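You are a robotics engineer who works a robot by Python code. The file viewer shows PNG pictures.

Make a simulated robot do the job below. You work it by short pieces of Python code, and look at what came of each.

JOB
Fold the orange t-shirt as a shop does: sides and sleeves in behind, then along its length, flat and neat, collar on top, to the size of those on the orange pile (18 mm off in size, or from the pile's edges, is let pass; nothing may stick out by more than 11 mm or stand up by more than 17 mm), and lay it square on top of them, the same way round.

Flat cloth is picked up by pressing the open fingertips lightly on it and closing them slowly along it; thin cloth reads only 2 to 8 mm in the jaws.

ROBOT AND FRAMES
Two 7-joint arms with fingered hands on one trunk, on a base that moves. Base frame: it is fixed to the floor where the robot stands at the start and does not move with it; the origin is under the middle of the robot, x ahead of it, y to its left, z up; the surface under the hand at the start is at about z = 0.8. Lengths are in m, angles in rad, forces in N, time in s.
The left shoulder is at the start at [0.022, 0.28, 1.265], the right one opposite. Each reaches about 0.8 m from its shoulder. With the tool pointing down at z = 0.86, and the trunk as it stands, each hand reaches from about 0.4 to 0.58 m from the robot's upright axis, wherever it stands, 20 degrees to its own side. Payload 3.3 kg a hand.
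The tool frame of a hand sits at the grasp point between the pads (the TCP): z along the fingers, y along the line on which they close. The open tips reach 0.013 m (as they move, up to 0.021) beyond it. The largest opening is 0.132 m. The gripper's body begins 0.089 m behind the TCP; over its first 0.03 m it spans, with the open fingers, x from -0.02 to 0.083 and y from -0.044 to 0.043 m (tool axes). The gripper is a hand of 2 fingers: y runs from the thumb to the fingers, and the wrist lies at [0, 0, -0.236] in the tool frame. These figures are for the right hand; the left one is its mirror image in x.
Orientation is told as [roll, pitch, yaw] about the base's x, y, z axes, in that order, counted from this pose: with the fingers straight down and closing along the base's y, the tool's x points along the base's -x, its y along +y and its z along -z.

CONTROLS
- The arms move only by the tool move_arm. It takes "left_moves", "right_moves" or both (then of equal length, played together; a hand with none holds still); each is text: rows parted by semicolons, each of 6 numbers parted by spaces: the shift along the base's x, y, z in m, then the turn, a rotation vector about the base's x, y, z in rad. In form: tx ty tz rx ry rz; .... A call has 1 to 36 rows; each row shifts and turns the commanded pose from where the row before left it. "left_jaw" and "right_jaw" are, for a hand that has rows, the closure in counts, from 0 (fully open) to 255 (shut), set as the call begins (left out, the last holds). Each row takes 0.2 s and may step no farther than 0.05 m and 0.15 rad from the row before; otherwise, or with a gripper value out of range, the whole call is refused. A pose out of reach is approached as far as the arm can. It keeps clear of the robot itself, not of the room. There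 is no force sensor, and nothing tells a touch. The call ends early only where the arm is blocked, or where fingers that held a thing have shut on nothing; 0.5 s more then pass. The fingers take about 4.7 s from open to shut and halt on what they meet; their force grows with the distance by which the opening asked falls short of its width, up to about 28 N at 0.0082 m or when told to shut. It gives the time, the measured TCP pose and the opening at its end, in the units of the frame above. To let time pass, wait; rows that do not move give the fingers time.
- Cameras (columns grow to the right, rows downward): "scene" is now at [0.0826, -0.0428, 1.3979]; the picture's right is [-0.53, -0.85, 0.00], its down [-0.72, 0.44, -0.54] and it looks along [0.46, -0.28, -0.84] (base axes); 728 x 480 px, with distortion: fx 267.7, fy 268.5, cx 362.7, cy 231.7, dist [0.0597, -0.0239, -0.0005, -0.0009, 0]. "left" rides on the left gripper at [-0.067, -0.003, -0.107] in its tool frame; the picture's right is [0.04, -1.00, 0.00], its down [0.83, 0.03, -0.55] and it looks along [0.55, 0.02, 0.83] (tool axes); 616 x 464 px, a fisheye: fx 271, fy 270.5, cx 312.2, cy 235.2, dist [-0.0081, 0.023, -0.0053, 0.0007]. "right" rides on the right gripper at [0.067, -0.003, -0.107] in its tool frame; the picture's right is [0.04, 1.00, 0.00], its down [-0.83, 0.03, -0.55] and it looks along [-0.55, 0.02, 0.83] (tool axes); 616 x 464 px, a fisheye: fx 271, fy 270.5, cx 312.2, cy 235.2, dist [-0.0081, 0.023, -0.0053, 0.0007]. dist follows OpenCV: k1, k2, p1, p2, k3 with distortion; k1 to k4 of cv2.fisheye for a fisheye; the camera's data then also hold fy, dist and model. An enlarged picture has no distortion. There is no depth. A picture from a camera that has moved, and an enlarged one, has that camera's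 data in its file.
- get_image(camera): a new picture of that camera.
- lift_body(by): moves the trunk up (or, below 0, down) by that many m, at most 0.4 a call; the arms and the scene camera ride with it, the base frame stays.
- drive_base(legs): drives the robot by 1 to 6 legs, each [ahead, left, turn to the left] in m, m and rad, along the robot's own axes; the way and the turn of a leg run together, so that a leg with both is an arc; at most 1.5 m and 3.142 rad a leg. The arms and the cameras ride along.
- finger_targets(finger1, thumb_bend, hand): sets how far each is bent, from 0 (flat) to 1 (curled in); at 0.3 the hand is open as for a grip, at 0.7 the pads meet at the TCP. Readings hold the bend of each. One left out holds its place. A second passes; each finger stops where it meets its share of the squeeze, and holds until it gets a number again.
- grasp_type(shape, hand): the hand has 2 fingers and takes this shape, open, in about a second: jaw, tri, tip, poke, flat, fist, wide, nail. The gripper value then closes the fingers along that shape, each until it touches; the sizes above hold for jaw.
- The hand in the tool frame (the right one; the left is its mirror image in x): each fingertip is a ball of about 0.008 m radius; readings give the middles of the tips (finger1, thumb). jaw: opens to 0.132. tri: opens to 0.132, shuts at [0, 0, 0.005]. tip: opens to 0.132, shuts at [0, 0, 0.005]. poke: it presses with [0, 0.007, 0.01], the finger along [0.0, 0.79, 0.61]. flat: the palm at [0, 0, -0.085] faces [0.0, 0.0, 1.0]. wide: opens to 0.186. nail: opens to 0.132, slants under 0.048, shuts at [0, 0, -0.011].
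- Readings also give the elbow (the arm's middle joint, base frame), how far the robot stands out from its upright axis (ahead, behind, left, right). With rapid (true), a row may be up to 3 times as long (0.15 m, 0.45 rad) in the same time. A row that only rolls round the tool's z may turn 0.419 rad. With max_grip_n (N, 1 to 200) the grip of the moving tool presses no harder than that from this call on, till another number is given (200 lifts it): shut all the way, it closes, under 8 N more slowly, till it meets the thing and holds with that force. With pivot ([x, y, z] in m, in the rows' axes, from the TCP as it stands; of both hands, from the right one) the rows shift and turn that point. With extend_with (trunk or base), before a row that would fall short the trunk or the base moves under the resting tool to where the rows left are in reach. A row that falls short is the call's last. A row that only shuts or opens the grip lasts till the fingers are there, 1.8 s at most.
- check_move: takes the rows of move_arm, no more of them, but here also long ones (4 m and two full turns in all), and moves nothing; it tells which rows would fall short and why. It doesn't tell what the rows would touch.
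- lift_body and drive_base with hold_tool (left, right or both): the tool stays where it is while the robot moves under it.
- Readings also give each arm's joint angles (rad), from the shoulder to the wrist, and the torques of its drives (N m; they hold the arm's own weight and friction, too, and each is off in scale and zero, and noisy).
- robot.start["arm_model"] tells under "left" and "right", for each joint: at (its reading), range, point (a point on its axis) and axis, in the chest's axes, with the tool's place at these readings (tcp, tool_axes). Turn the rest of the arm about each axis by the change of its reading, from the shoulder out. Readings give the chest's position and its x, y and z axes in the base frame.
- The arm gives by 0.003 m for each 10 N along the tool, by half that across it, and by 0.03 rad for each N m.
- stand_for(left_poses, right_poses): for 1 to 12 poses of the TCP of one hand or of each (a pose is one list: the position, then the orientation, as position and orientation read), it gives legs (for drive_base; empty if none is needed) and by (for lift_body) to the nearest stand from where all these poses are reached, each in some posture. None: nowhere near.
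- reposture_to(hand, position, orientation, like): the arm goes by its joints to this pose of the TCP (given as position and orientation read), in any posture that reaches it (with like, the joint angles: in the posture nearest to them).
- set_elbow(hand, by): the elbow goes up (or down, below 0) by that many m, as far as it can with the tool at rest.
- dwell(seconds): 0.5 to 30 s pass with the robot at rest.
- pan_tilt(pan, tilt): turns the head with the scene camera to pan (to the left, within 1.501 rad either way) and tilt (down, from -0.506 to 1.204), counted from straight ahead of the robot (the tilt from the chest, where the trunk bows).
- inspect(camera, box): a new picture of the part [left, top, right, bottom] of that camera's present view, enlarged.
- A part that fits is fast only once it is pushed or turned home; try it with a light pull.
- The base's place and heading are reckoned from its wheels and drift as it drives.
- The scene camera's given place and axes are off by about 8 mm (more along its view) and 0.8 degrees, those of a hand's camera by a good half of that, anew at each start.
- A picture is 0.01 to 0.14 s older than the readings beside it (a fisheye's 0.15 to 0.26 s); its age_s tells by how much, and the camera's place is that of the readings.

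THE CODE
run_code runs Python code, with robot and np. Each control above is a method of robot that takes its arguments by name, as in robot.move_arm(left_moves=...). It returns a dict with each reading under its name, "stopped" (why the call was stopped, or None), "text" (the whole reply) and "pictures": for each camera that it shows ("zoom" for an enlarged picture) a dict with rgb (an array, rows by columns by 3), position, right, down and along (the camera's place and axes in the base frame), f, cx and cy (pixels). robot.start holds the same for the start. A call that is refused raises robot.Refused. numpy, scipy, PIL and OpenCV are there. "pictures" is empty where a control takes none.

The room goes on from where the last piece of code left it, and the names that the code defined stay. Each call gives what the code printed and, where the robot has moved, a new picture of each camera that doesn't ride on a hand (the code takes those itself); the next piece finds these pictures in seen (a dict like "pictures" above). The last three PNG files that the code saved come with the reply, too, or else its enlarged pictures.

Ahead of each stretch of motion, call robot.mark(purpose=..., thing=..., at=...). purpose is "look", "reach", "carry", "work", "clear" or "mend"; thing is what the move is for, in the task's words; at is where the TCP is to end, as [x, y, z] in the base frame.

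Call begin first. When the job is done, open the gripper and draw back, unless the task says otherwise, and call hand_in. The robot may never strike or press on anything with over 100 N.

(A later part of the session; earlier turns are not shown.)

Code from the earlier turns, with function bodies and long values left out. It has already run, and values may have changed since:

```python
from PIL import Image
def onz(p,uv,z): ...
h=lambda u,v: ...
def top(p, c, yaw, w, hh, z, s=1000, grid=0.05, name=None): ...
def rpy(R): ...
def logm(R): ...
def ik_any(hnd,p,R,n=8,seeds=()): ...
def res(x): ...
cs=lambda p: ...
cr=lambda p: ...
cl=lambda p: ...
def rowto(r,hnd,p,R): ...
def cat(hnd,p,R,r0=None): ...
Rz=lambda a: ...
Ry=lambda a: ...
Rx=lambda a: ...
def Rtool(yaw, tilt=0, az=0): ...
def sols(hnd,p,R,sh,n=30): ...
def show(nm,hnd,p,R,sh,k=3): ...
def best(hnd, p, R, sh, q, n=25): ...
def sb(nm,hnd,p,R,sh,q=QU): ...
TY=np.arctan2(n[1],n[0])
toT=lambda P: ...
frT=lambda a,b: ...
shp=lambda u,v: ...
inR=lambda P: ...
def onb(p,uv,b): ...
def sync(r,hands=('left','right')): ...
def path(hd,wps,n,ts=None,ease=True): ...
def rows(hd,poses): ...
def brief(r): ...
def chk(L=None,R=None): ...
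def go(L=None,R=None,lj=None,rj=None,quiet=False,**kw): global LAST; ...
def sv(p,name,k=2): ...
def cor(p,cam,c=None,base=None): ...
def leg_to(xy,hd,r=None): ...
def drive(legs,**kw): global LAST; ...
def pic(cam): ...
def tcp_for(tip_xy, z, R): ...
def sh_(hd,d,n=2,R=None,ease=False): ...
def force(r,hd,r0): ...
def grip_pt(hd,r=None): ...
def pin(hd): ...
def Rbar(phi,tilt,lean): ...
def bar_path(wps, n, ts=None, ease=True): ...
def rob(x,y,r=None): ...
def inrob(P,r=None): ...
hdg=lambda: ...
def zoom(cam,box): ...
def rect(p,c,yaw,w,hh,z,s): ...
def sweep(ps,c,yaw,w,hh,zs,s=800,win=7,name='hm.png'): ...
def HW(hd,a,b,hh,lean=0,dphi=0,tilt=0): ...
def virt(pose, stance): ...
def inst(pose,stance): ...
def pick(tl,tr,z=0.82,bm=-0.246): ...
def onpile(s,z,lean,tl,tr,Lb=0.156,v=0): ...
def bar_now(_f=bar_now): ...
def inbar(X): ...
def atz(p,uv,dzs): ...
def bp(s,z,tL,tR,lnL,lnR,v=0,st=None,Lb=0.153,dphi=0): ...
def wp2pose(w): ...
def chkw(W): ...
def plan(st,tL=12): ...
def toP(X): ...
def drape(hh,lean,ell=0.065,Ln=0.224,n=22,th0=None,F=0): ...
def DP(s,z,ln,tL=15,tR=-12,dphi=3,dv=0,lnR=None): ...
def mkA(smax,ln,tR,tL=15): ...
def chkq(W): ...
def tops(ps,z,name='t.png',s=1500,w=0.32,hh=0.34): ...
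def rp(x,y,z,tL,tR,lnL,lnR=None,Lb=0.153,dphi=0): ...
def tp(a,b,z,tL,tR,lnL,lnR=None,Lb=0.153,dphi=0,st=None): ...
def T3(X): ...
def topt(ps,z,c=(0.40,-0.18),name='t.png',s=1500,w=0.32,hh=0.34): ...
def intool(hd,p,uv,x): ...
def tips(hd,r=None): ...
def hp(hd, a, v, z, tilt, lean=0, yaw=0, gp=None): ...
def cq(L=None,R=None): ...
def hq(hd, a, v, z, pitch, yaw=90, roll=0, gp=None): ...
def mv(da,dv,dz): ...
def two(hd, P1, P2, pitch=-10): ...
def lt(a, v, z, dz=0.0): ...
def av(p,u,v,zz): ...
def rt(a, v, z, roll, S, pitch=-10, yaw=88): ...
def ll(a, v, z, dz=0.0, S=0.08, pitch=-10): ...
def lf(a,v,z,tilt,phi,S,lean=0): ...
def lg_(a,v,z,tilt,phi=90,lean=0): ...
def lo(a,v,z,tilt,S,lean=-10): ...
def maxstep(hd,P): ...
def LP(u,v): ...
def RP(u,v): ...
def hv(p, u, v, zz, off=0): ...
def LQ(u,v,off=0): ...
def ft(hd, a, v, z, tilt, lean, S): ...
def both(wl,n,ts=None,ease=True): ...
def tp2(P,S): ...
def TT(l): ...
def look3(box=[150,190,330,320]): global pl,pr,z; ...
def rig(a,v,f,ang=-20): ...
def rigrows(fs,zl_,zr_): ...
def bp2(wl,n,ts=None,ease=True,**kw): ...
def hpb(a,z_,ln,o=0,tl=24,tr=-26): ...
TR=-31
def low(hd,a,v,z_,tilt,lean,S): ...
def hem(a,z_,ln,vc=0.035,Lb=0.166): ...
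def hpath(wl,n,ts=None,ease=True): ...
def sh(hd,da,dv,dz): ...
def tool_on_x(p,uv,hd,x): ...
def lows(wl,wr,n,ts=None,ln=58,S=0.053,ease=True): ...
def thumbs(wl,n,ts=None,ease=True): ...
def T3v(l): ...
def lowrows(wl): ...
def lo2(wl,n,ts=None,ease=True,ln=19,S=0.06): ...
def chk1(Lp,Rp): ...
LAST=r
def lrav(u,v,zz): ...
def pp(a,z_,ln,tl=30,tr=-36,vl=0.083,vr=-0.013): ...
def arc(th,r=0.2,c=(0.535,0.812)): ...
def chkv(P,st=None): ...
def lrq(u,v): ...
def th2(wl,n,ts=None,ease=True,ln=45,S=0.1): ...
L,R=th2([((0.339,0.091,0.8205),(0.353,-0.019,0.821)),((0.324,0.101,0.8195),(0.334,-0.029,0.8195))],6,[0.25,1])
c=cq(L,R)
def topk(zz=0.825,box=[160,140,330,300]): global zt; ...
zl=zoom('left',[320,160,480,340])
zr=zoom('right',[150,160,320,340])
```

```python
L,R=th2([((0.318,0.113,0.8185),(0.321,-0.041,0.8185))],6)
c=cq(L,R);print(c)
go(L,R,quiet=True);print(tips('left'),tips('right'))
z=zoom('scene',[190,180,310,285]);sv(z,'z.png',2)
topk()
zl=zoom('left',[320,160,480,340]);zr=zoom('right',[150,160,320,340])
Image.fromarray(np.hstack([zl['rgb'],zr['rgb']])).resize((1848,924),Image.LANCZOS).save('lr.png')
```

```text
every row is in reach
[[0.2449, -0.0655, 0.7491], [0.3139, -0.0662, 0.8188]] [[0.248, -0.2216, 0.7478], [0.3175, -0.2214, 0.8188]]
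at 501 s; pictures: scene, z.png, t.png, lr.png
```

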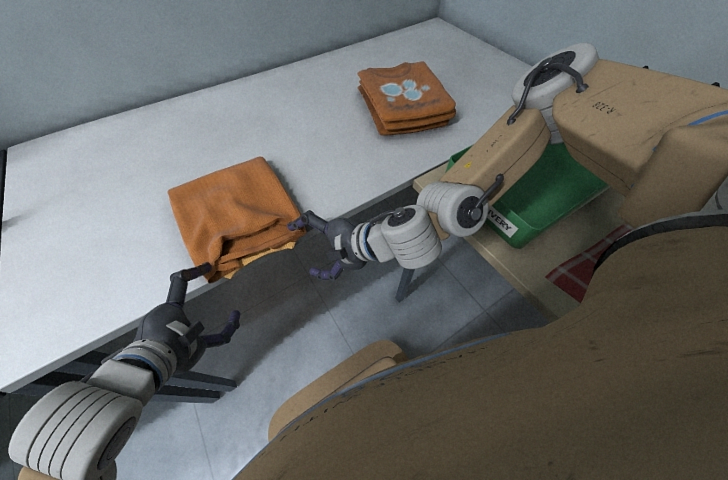

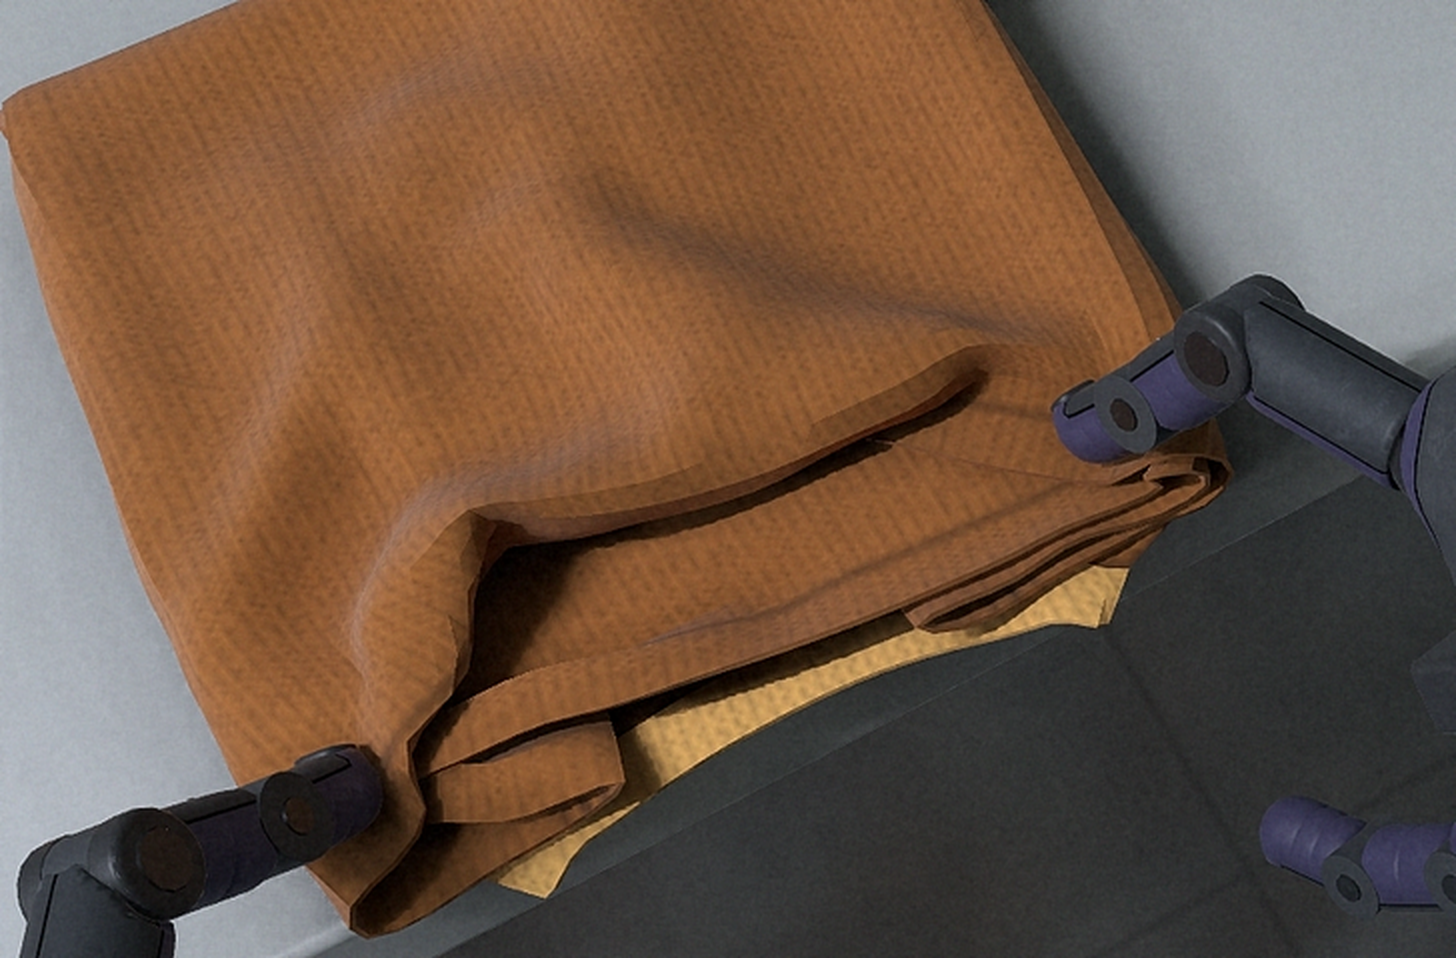

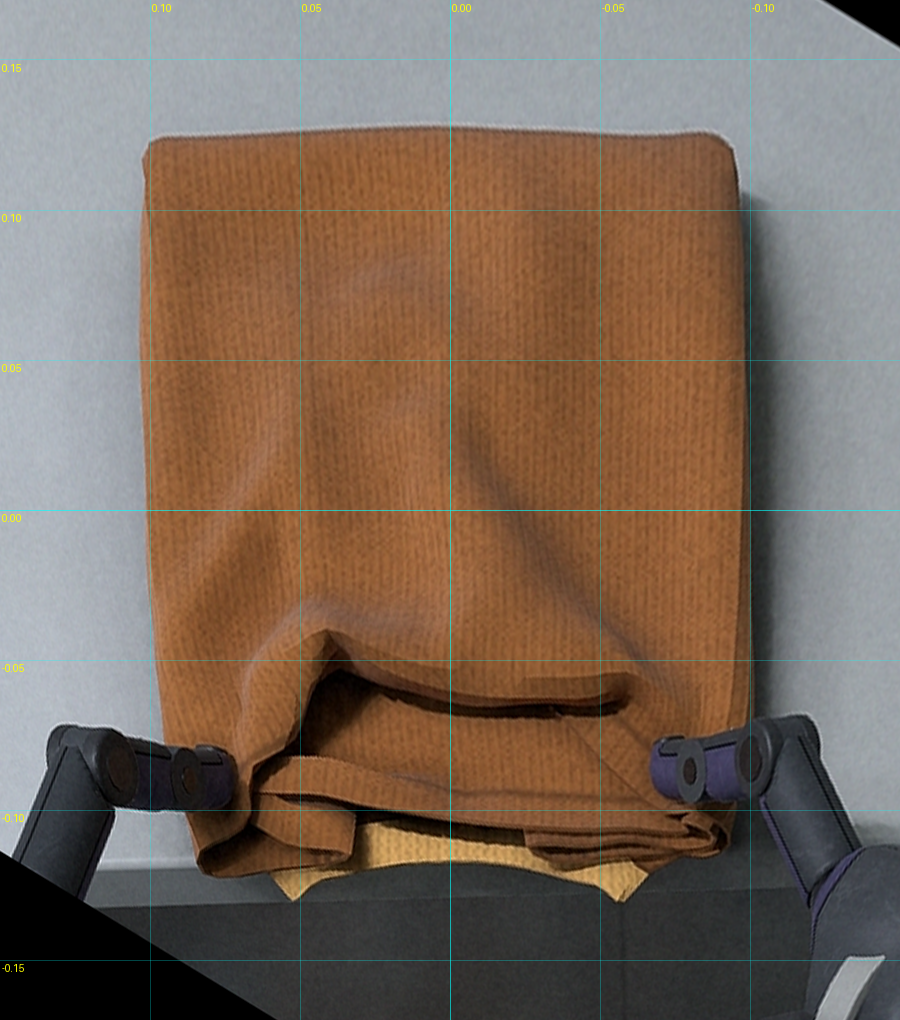

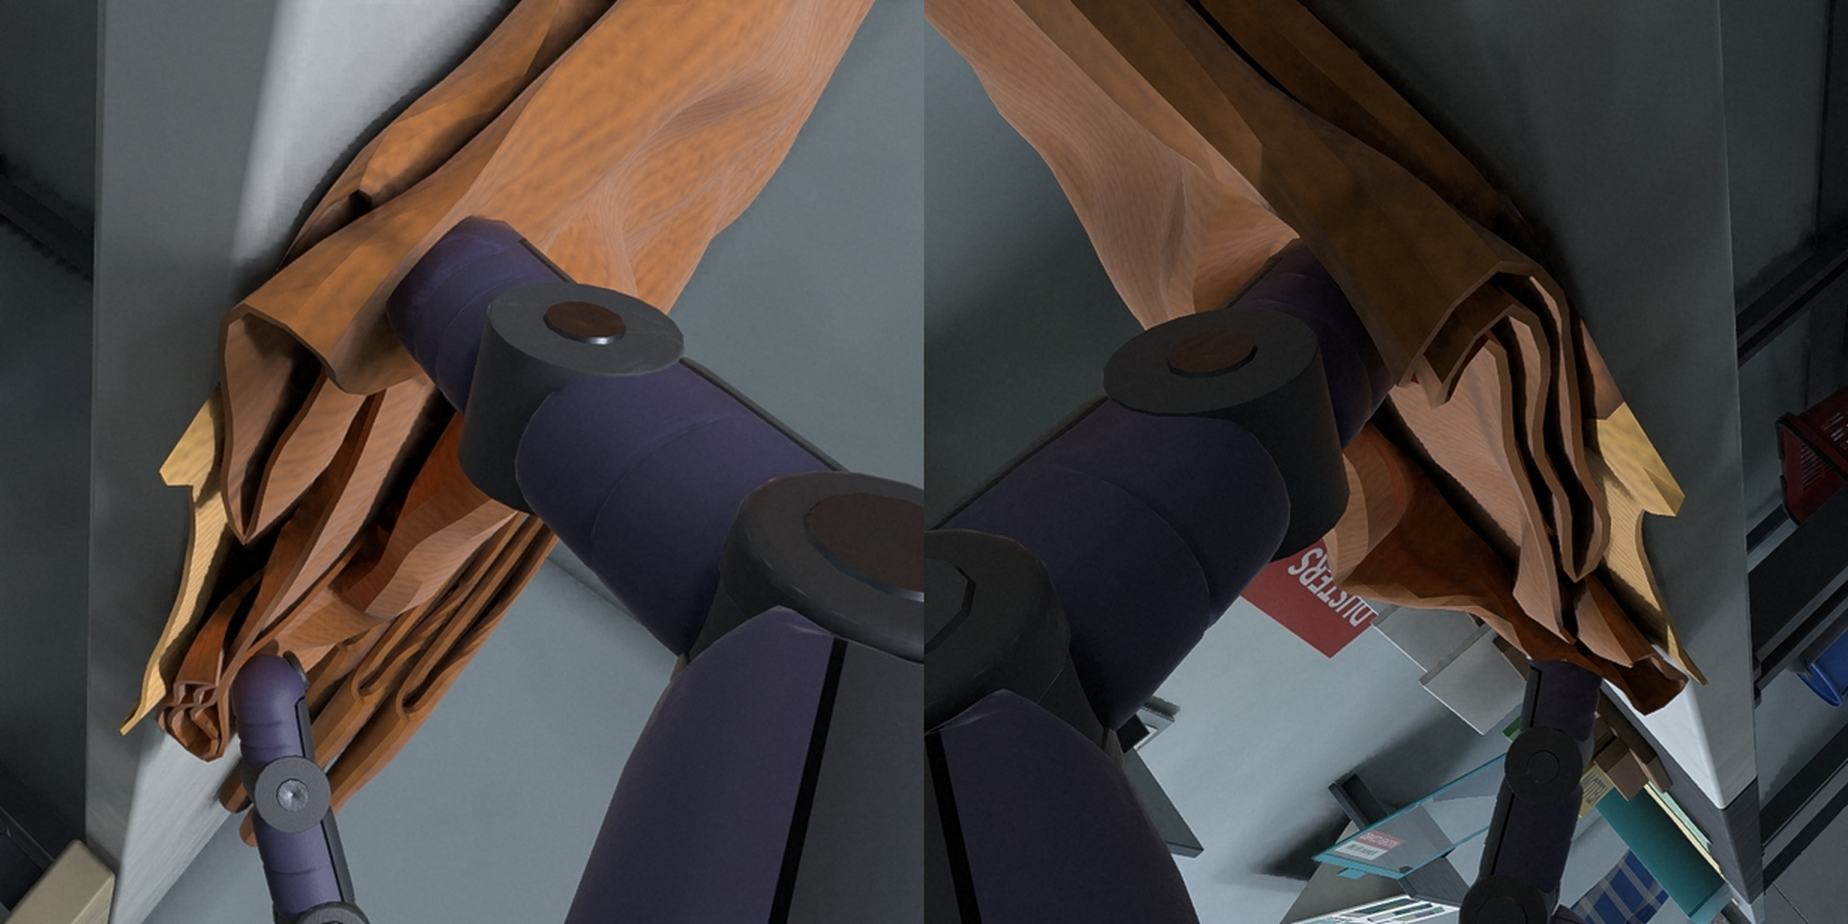

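```python
z2=zoom('scene',[212,215,284,262]);im=z2['rgb'].astype(float)/255
Image.fromarray((np.clip(im*1.6,0,1)**0.6*255).astype(np.uint8)).resize((1456,960),Image.LANCZOS).save('z2.png')
zl=zoom('left',[345,225,425,305]);zr=zoom('right',[205,230,295,310])
im=np.hstack([zl['rgb'],zr['rgb']]).astype(float)/255
Image.fromarray((np.clip(im*1.4,0,1)**0.6*255).astype(np.uint8)).resize((1848,924),Image.LANCZOS).save('lr.png')
```

```text
at 501 s; pictures: z2.png, lr.png
```

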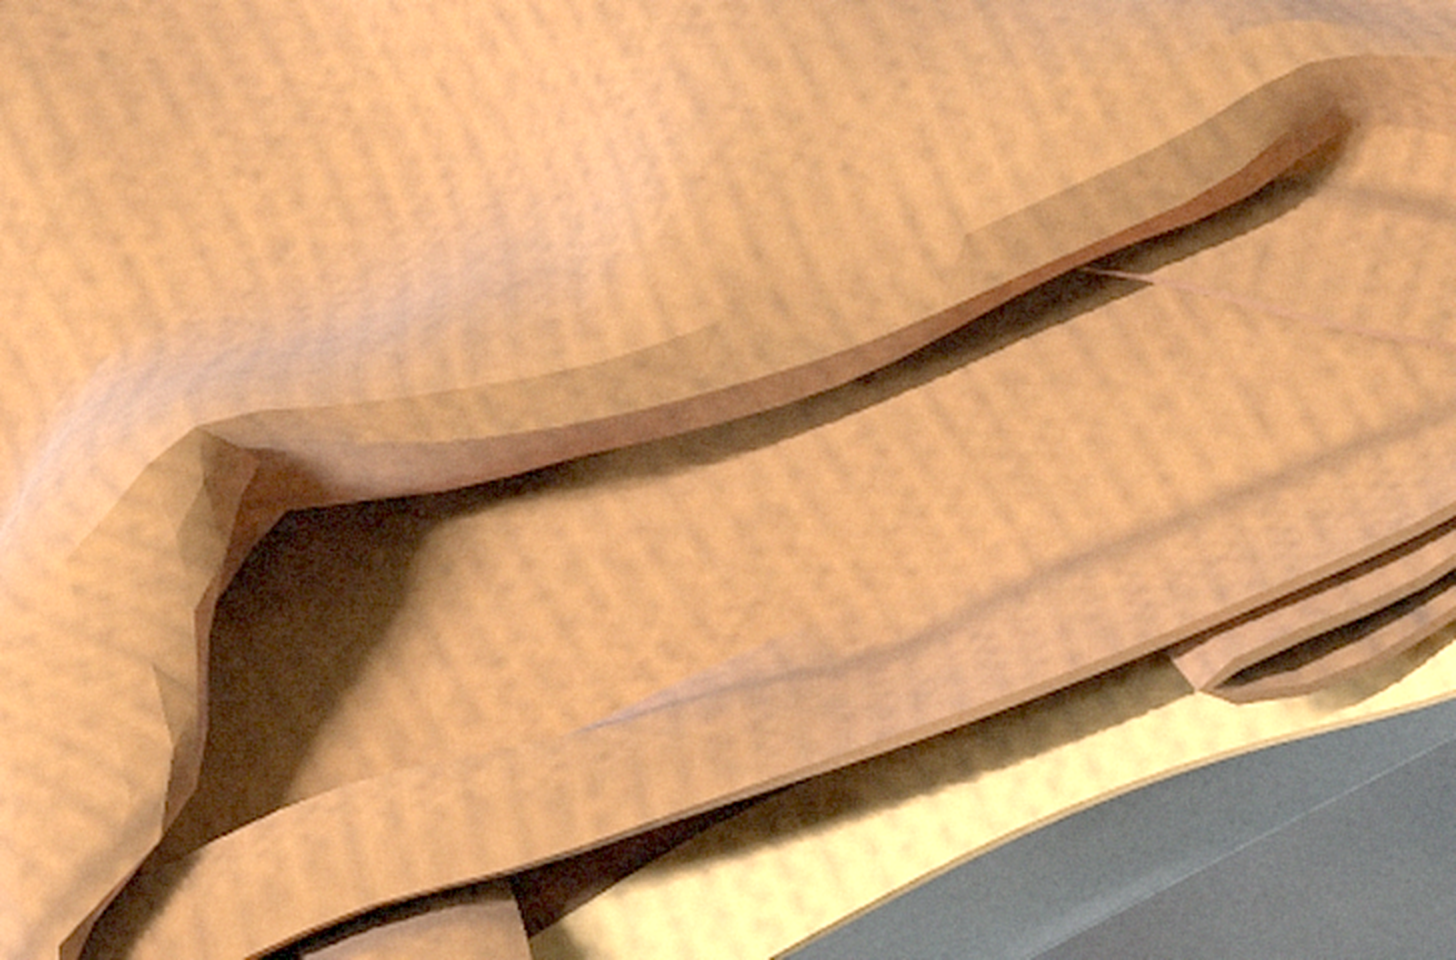

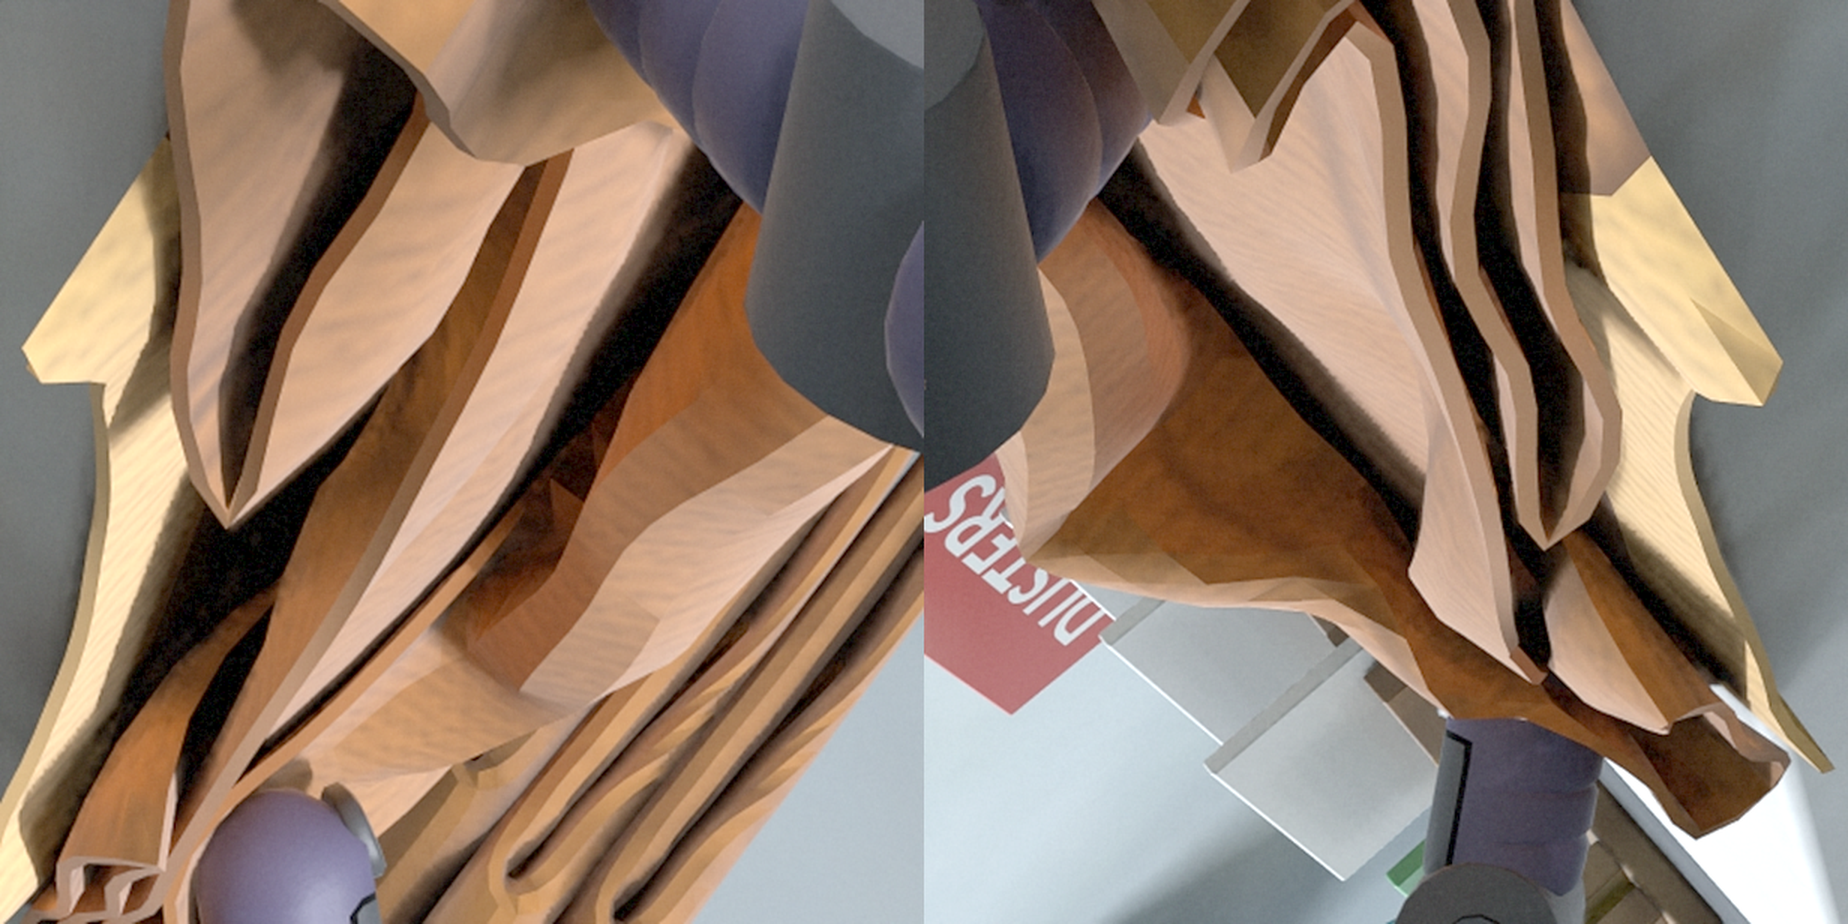

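```python
def zav(p,u,v,zz,k=1.5):
    t_=T3(np.ravel(onz(p,((u+0.5)/k-0.5,(v+0.5)/k-0.5),zz)));return round(float(t_[0]),4),round(float(t_[1]+0.18),4)
def zq(p,u,v,k=1.5): return (p,((u+0.5)/k-0.5,(v+0.5)/k-0.5))
print('edge at pleat',av(z2,1085,270,0.82),av(z2,1085,270,0.825))
for uv in ((330,690),(400,630),(450,580),(510,520)):
    print(uv,T3v([(z2,h(1085,270)),zq(zl,*uv)]),zav(zl,*uv,0.82))
print('apex',T3v([(z2,h(1345,115)),zq(zl,470,645)]),T3v([(z2,h(1315,65)),zq(zl,522,692)]))
print('lobe top',T3v([(z2,h(203,428)),zq(zr,1030-924,555)]))
print('lobe end',T3v([(z2,h(165,835)),zq(zr,1420-924,690)]))
print('back hem',T3v([(z2,h(1200,690)),zq(zr,1545-924,548)]))
```

```text
edge at pleat (0.3385, 0.0005) (0.3346, 0.0004)
(330, 690) (np.float64(0.3262), np.float64(-0.002), np.float64(0.8209), 0.0094) (0.3003, 0.0399)
(400, 630) (np.float64(0.3312), np.float64(-0.0012), np.float64(0.8201), 0.0059) (0.3111, 0.0311)
(450, 580) (np.float64(0.3352), np.float64(-0.0005), np.float64(0.8191), 0.0034) (0.3184, 0.0275)
(510, 520) (np.float64(0.3399), np.float64(0.0005), np.float64(0.818), 0.0002) (0.3279, 0.0228)
apex (np.float64(0.3415), np.float64(-0.0267), np.float64(0.8201), 0.0007) (np.float64(0.3418), np.float64(-0.0264), np.float64(0.8268), 0.0017)
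lobe top (np.float64(0.3418), np.float64(0.0701), np.float64(0.8444), 0.0011)
lobe end (np.float64(0.3151), np.float64(0.0877), np.float64(0.8275), 0.0027)
back hem (np.float64(0.2922), np.float64(0.008), np.float64(0.8161), 0.0013)
at 501 s; pictures: none, as the robot has not moved
```

```python
def th1(hd,wl,n,ts=None,ease=True,ln=45,S=0.1):
    return path(hd,[ft(hd,w[0],w[1],w[2],24 if hd=='left' else TR,ln,S) for w in wl],n,ts,ease)
R=th1('right',[(0.321,-0.038,0.830),(0.326,-0.014,0.830),(0.345,-0.007,0.8275),(0.346,-0.007,0.8205)],9,[0.22,0.5,0.78,1])
R2=[ft('right',0.346+(0.315-0.346)*s,-0.007+(-0.02+0.007)*s,0.8205+(0.8185-0.8205)*s,TR,45,0.1) for s in (0.08,0.22,0.4,0.6,0.78,0.92,1)]
R=R+R2
c=cq(None,R);print(c)
go(None,R,quiet=True);print(tips('left'),tips('right'))
def lk():
    global z,zl,zr
    z=zoom('scene',[190,180,310,285]);sv(z,'z.png',2)
    topk()
    zl=zoom('left',[320,160,480,340]);zr=zoom('right',[150,160,320,340])
    Image.fromarray(np.hstack([zl['rgb'],zr['rgb']])).resize((1848,924),Image.LANCZOS).save('lr.png')
lk()
```

```text
every row is in reach
[[0.2448, -0.0652, 0.7487], [0.3138, -0.0658, 0.8184]] [[0.2425, -0.2007, 0.7474], [0.3119, -0.2005, 0.8184]]
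at 505 s; pictures: scene, z.png, t.png, lr.png
```

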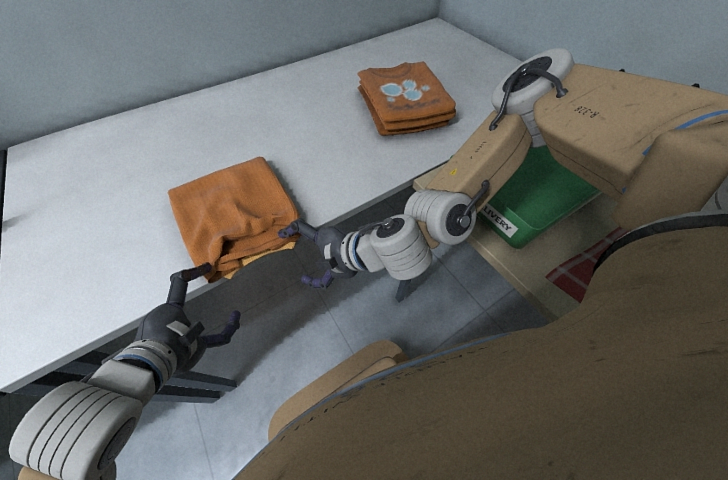

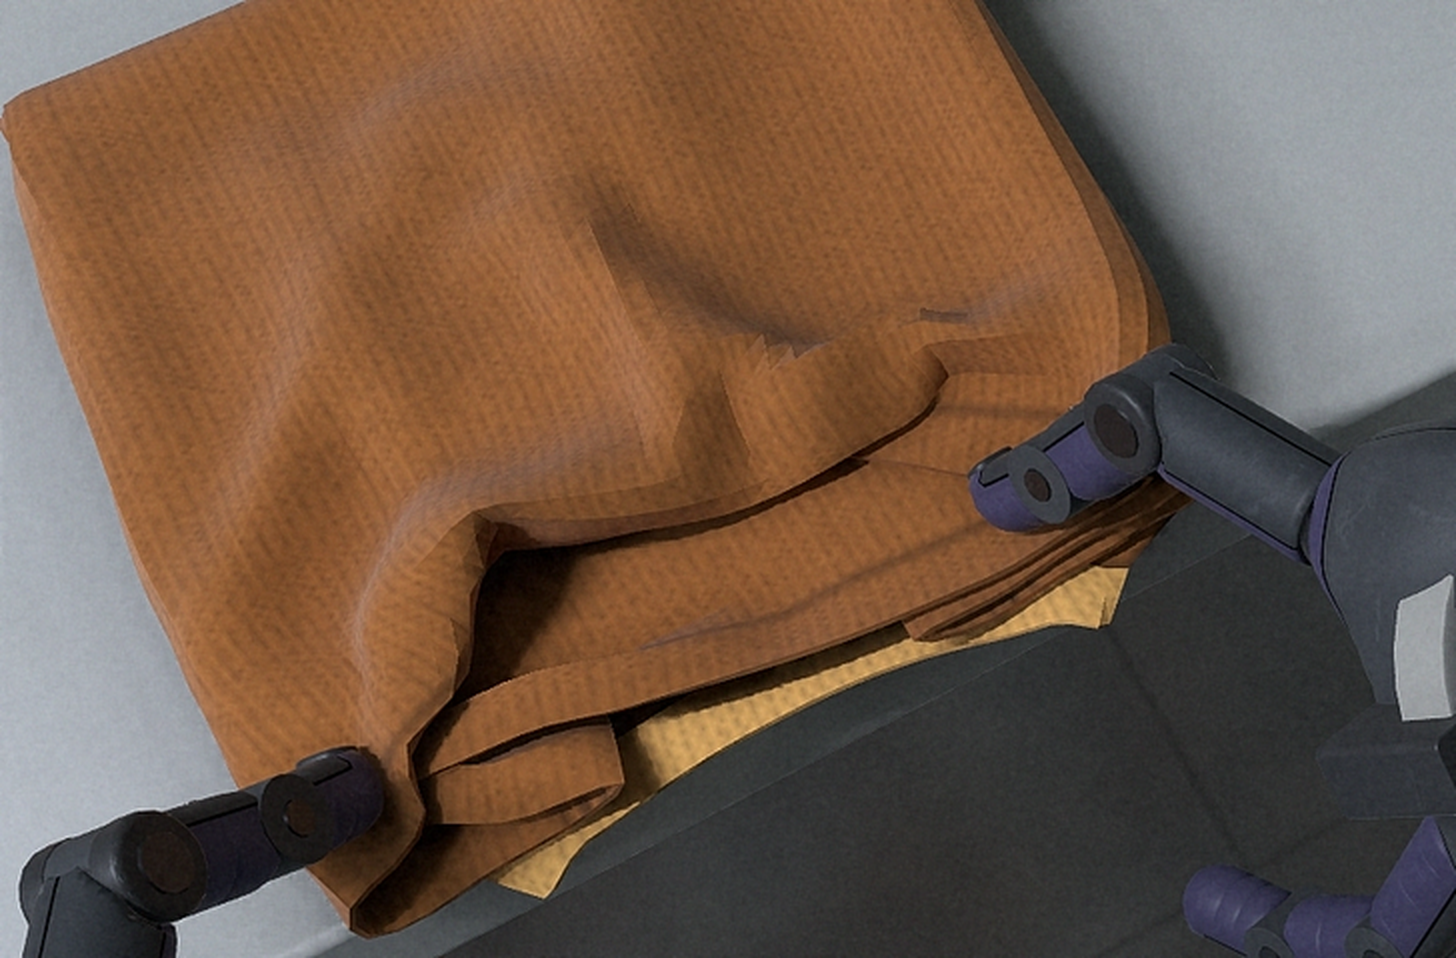

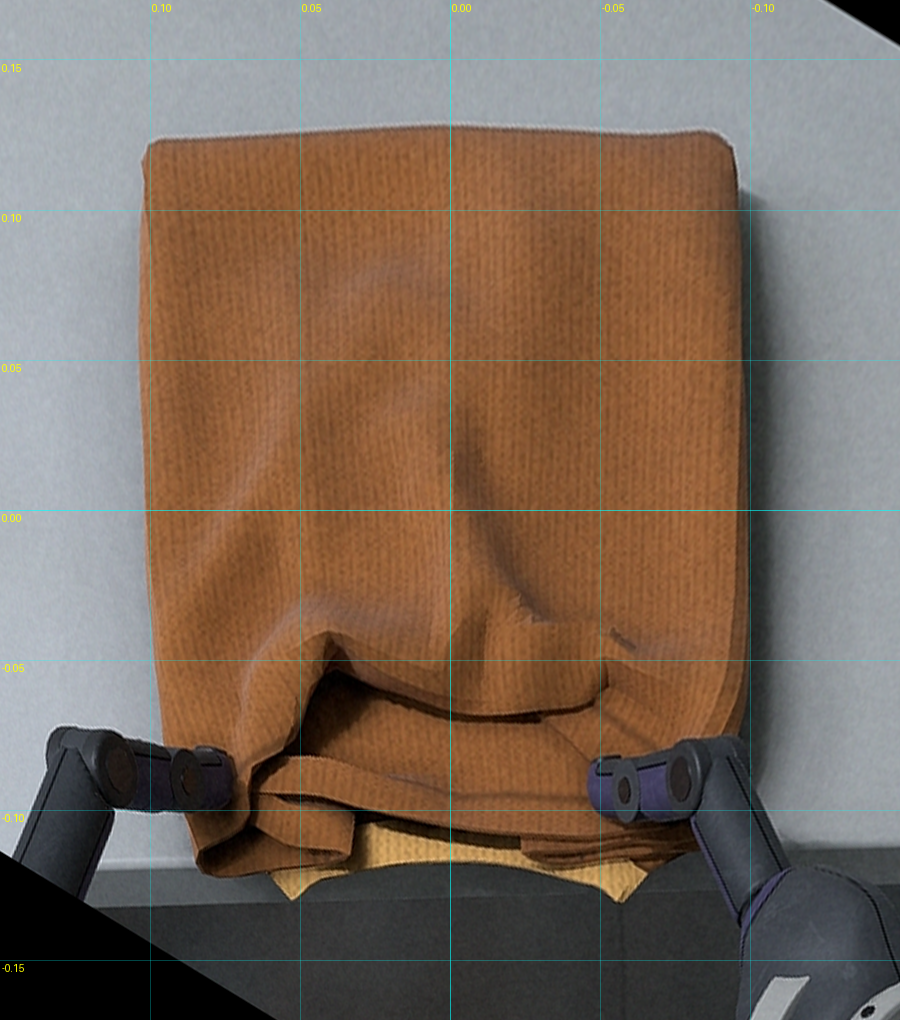

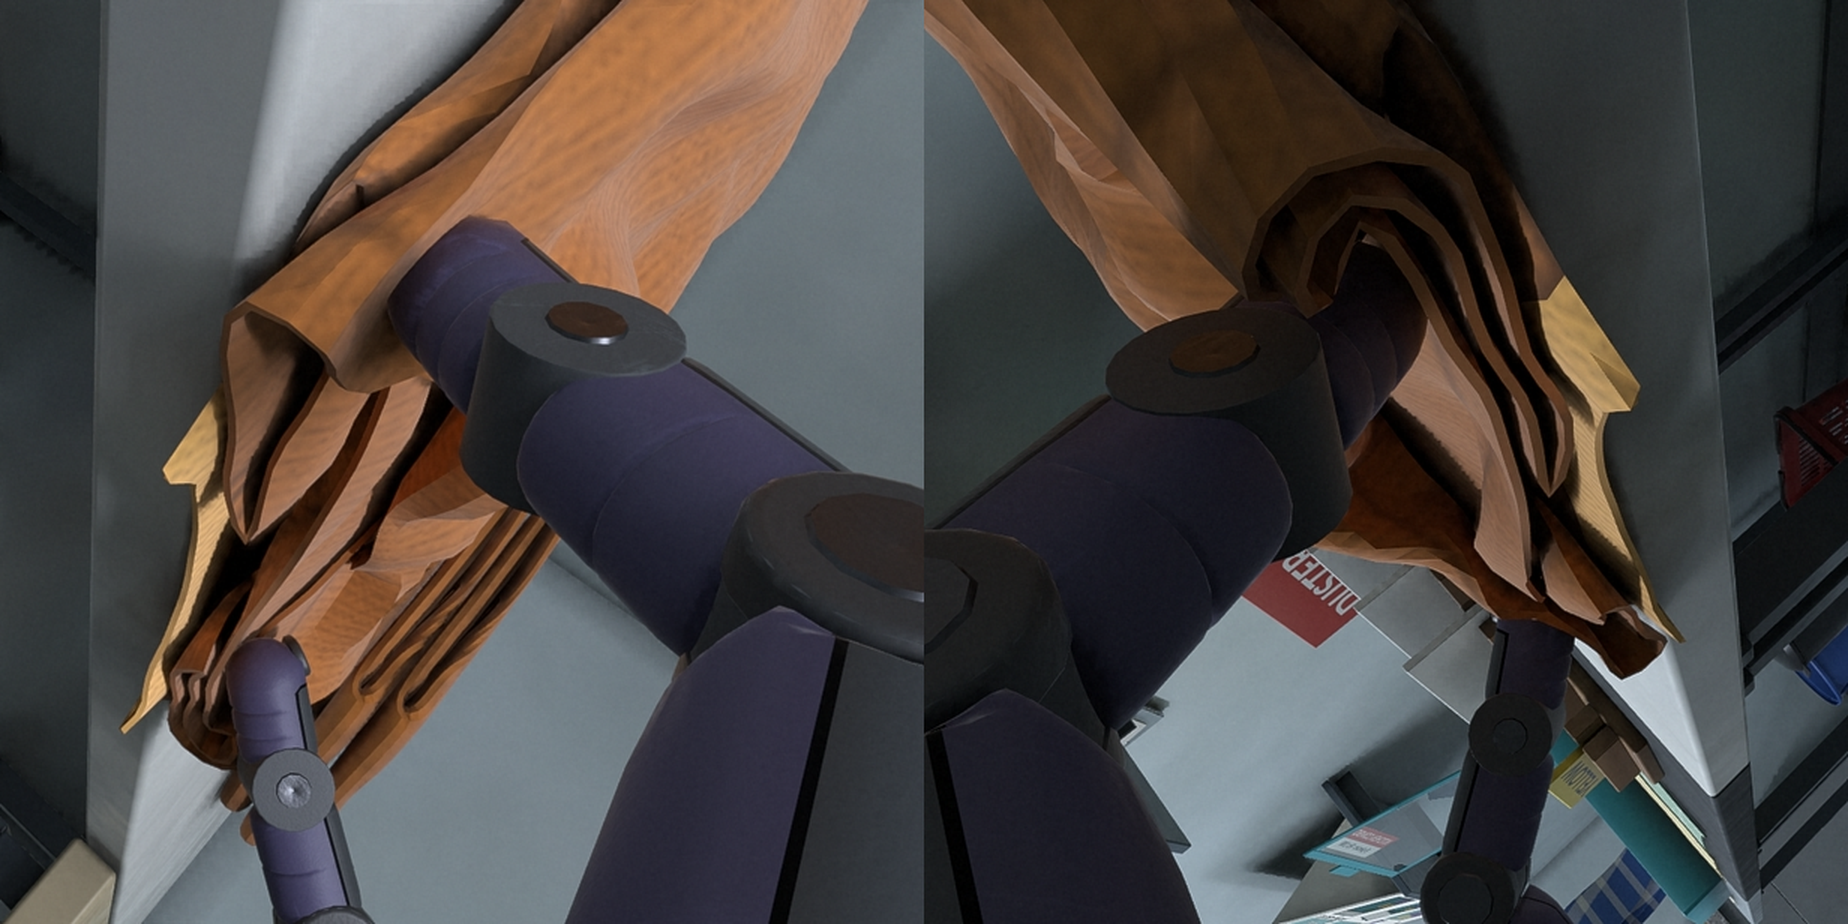

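```python
L,R=th2([((0.317,0.112,0.831),(0.317,-0.02,0.829)),((0.319,0.099,0.832),(0.329,-0.018,0.828)),((0.320,0.097,0.8175),(0.329,-0.019,0.8185))],7,[0.3,0.62,1])
ss=(0.06,0.18,0.35,0.55,0.75,0.9,1)
L+=[ft('left',0.320-0.004*s,0.097+0.021*s,0.8175-0.001*s,24,45,0.1) for s in ss]
R+=[ft('right',0.329-0.011*s,-0.019-0.028*s,0.8185-0.0015*s,TR,45,0.1) for s in ss]
c=cq(L,R);print(c)
go(L,R,quiet=True);print(tips('left'),tips('right'))
lk()
```

```text
every row is in reach
[[0.2429, -0.06, 0.7475], [0.3119, -0.0606, 0.8172]] [[0.2454, -0.2274, 0.7463], [0.3148, -0.2272, 0.8173]]
at 508 s; pictures: scene, z.png, t.png, lr.png
```

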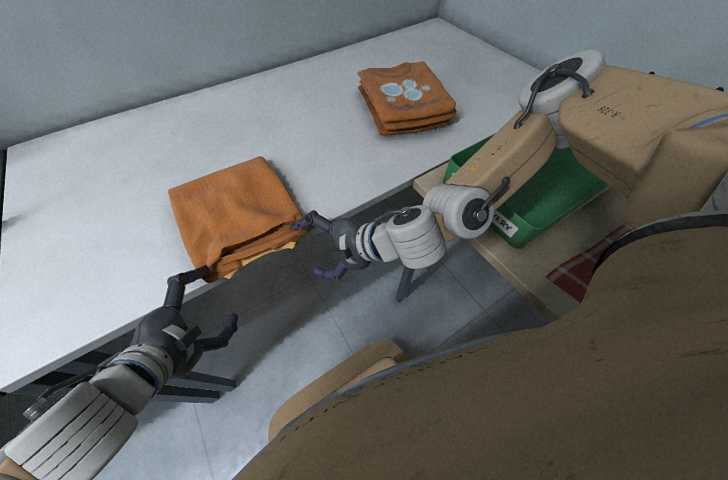

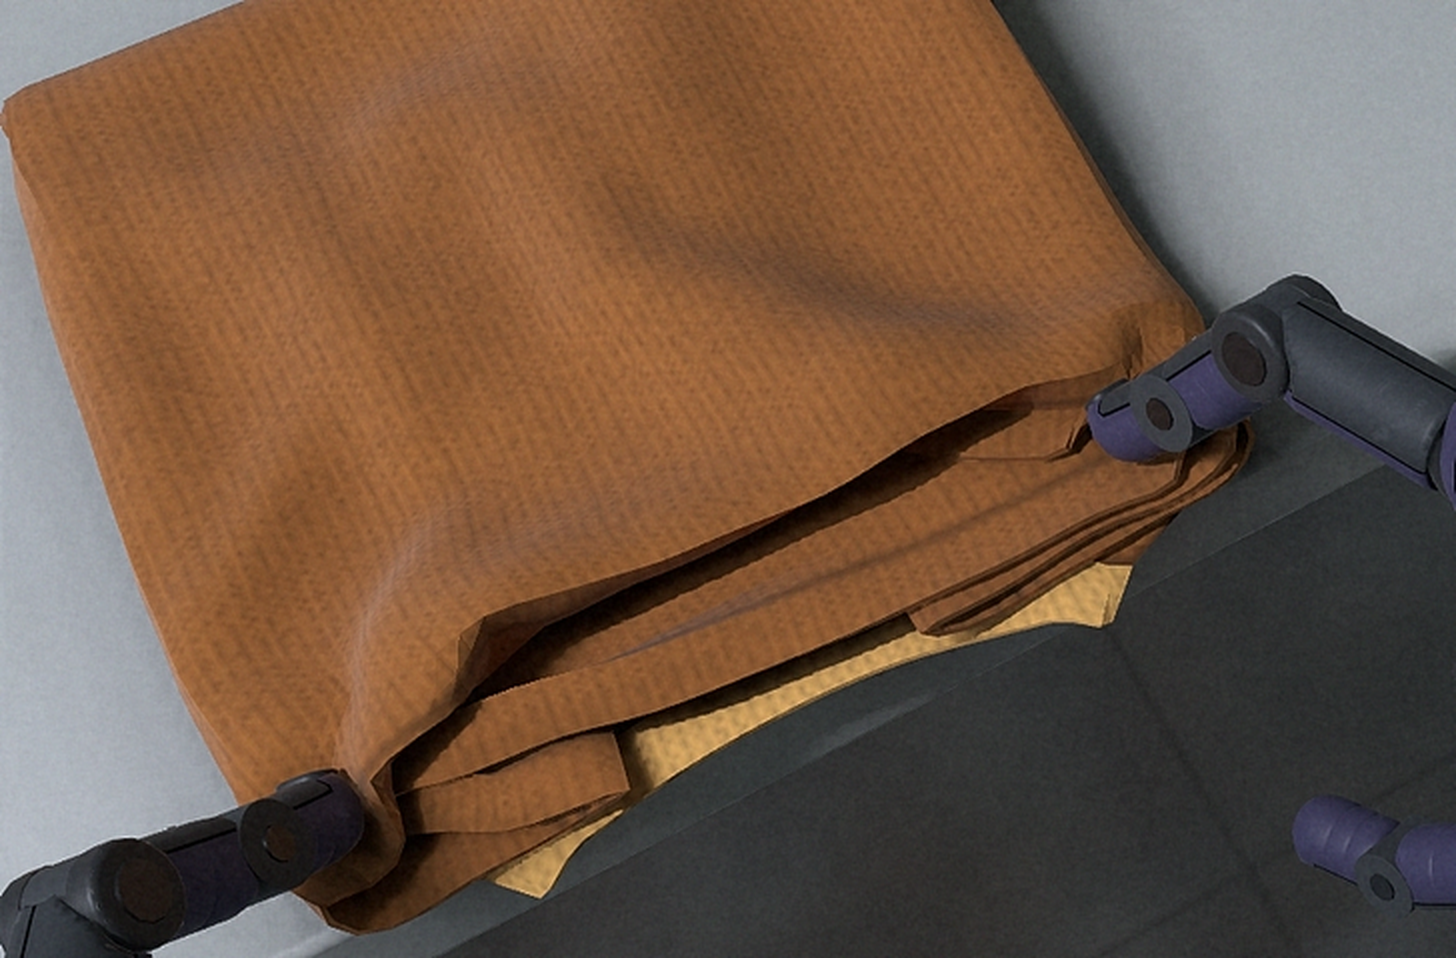

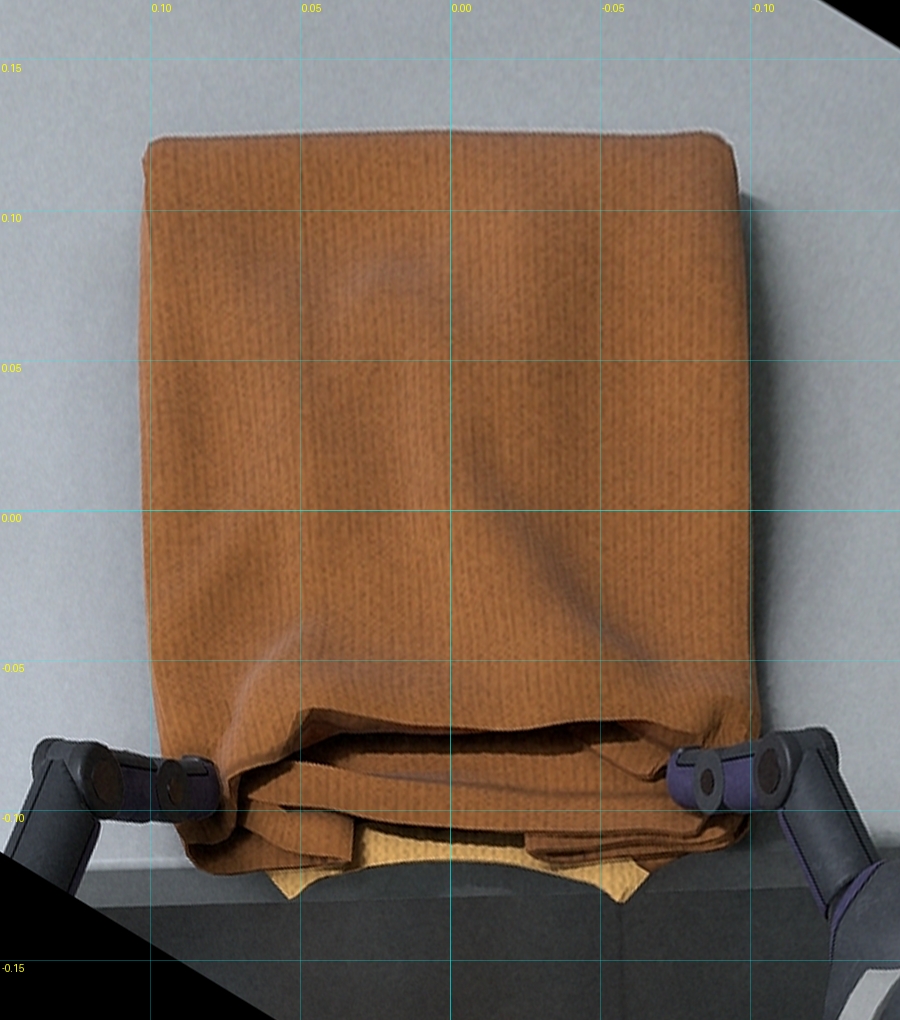

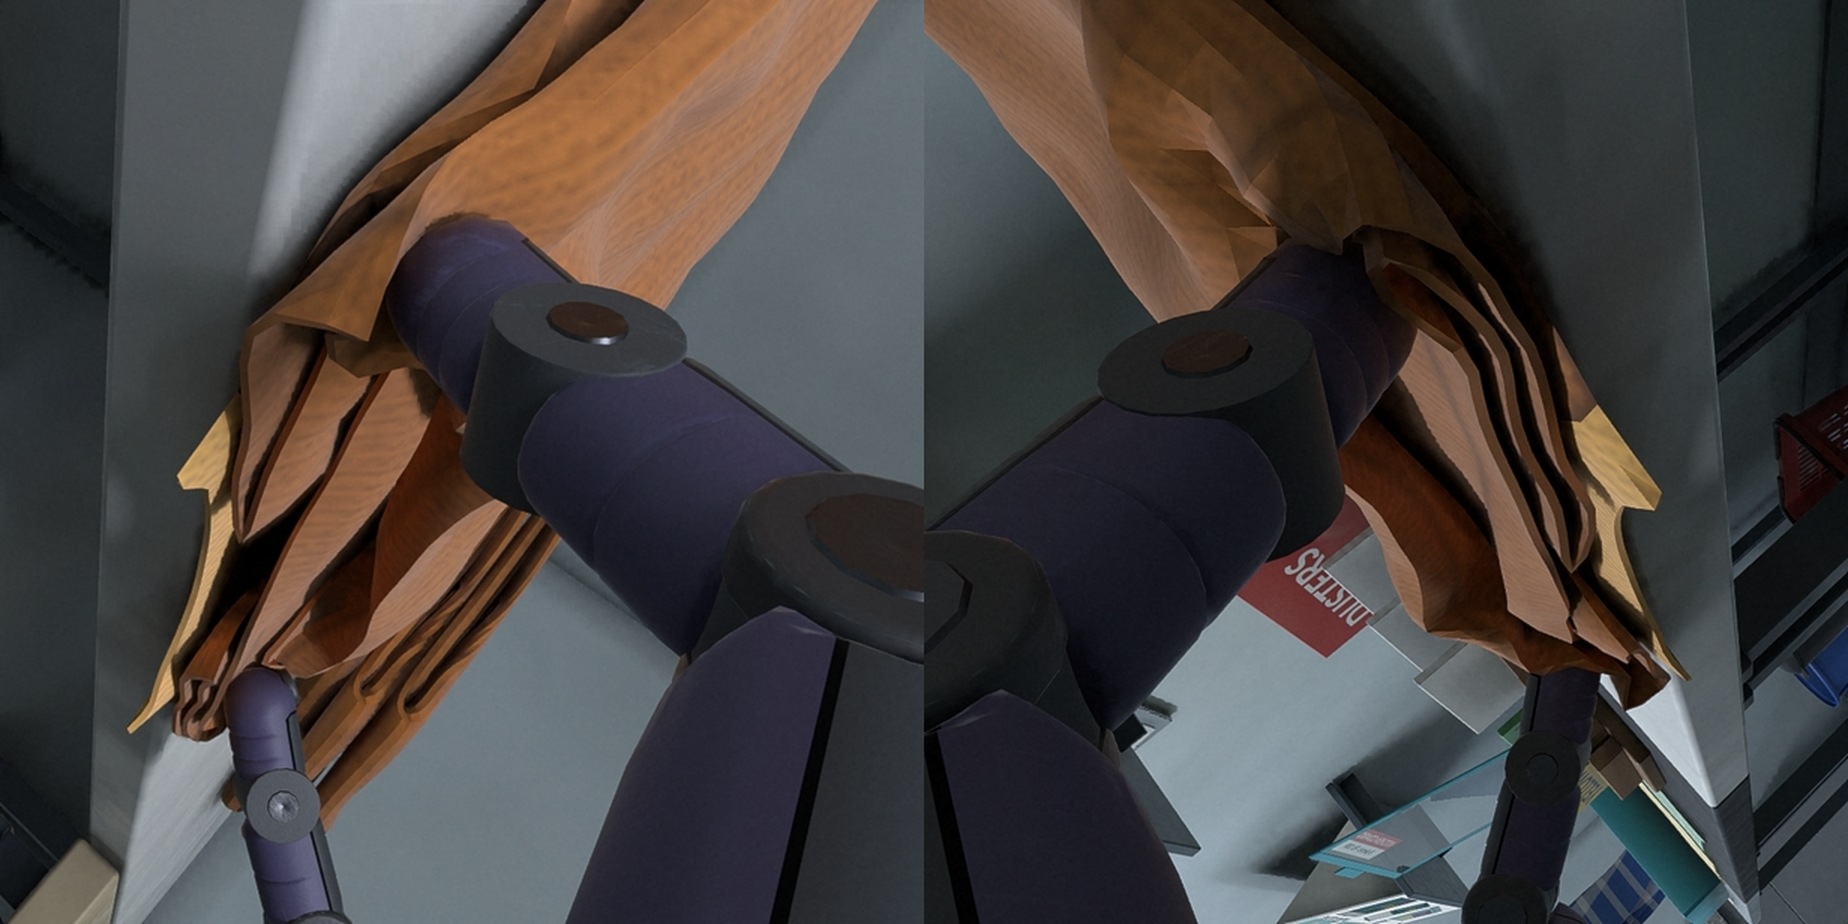

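```python
print(tips('left'),tips('right'))
print('lobe',T3v([(z,h(487,616)),zq(zr,1428-924,632)]))
print('nose',av(z,650,565,0.836),av(z,800,505,0.834),av(z,950,425,0.832),av(z,1040,383,0.83))
print('edge R',av(z,965,455,0.818))
z2=zoom('scene',[205,215,305,280]);im=z2['rgb'].astype(float)/255
Image.fromarray((np.clip(im*1.5,0,1)**0.65*255).astype(np.uint8)).resize((1456,960),Image.LANCZOS).save('z2.png')
zl2=zoom('left',[350,50,530,260]);zr2=zoom('right',[80,40,290,260])
Image.fromarray(np.hstack([zl2['rgb'],zr2['rgb']])).resize((1848,924),Image.LANCZOS).save('lr.png')
zp=zoom('scene',[345,50,470,145]);tops([zp],0.858,name='t.png',s=3000)
```

```text
[[0.2429, -0.06, 0.7475], [0.3119, -0.0606, 0.8172]] [[0.2454, -0.2274, 0.7463], [0.3148, -0.2272, 0.8173]]
lobe (np.float64(0.3239), np.float64(0.0761), np.float64(0.8364), 0.0008)
nose (0.32, 0.0461) (0.3196, 0.017) (0.3236, -0.0151) (0.3254, -0.0346)
edge R (0.3259, -0.0151)
at 508 s; pictures: z2.png, lr.png, t.png
```

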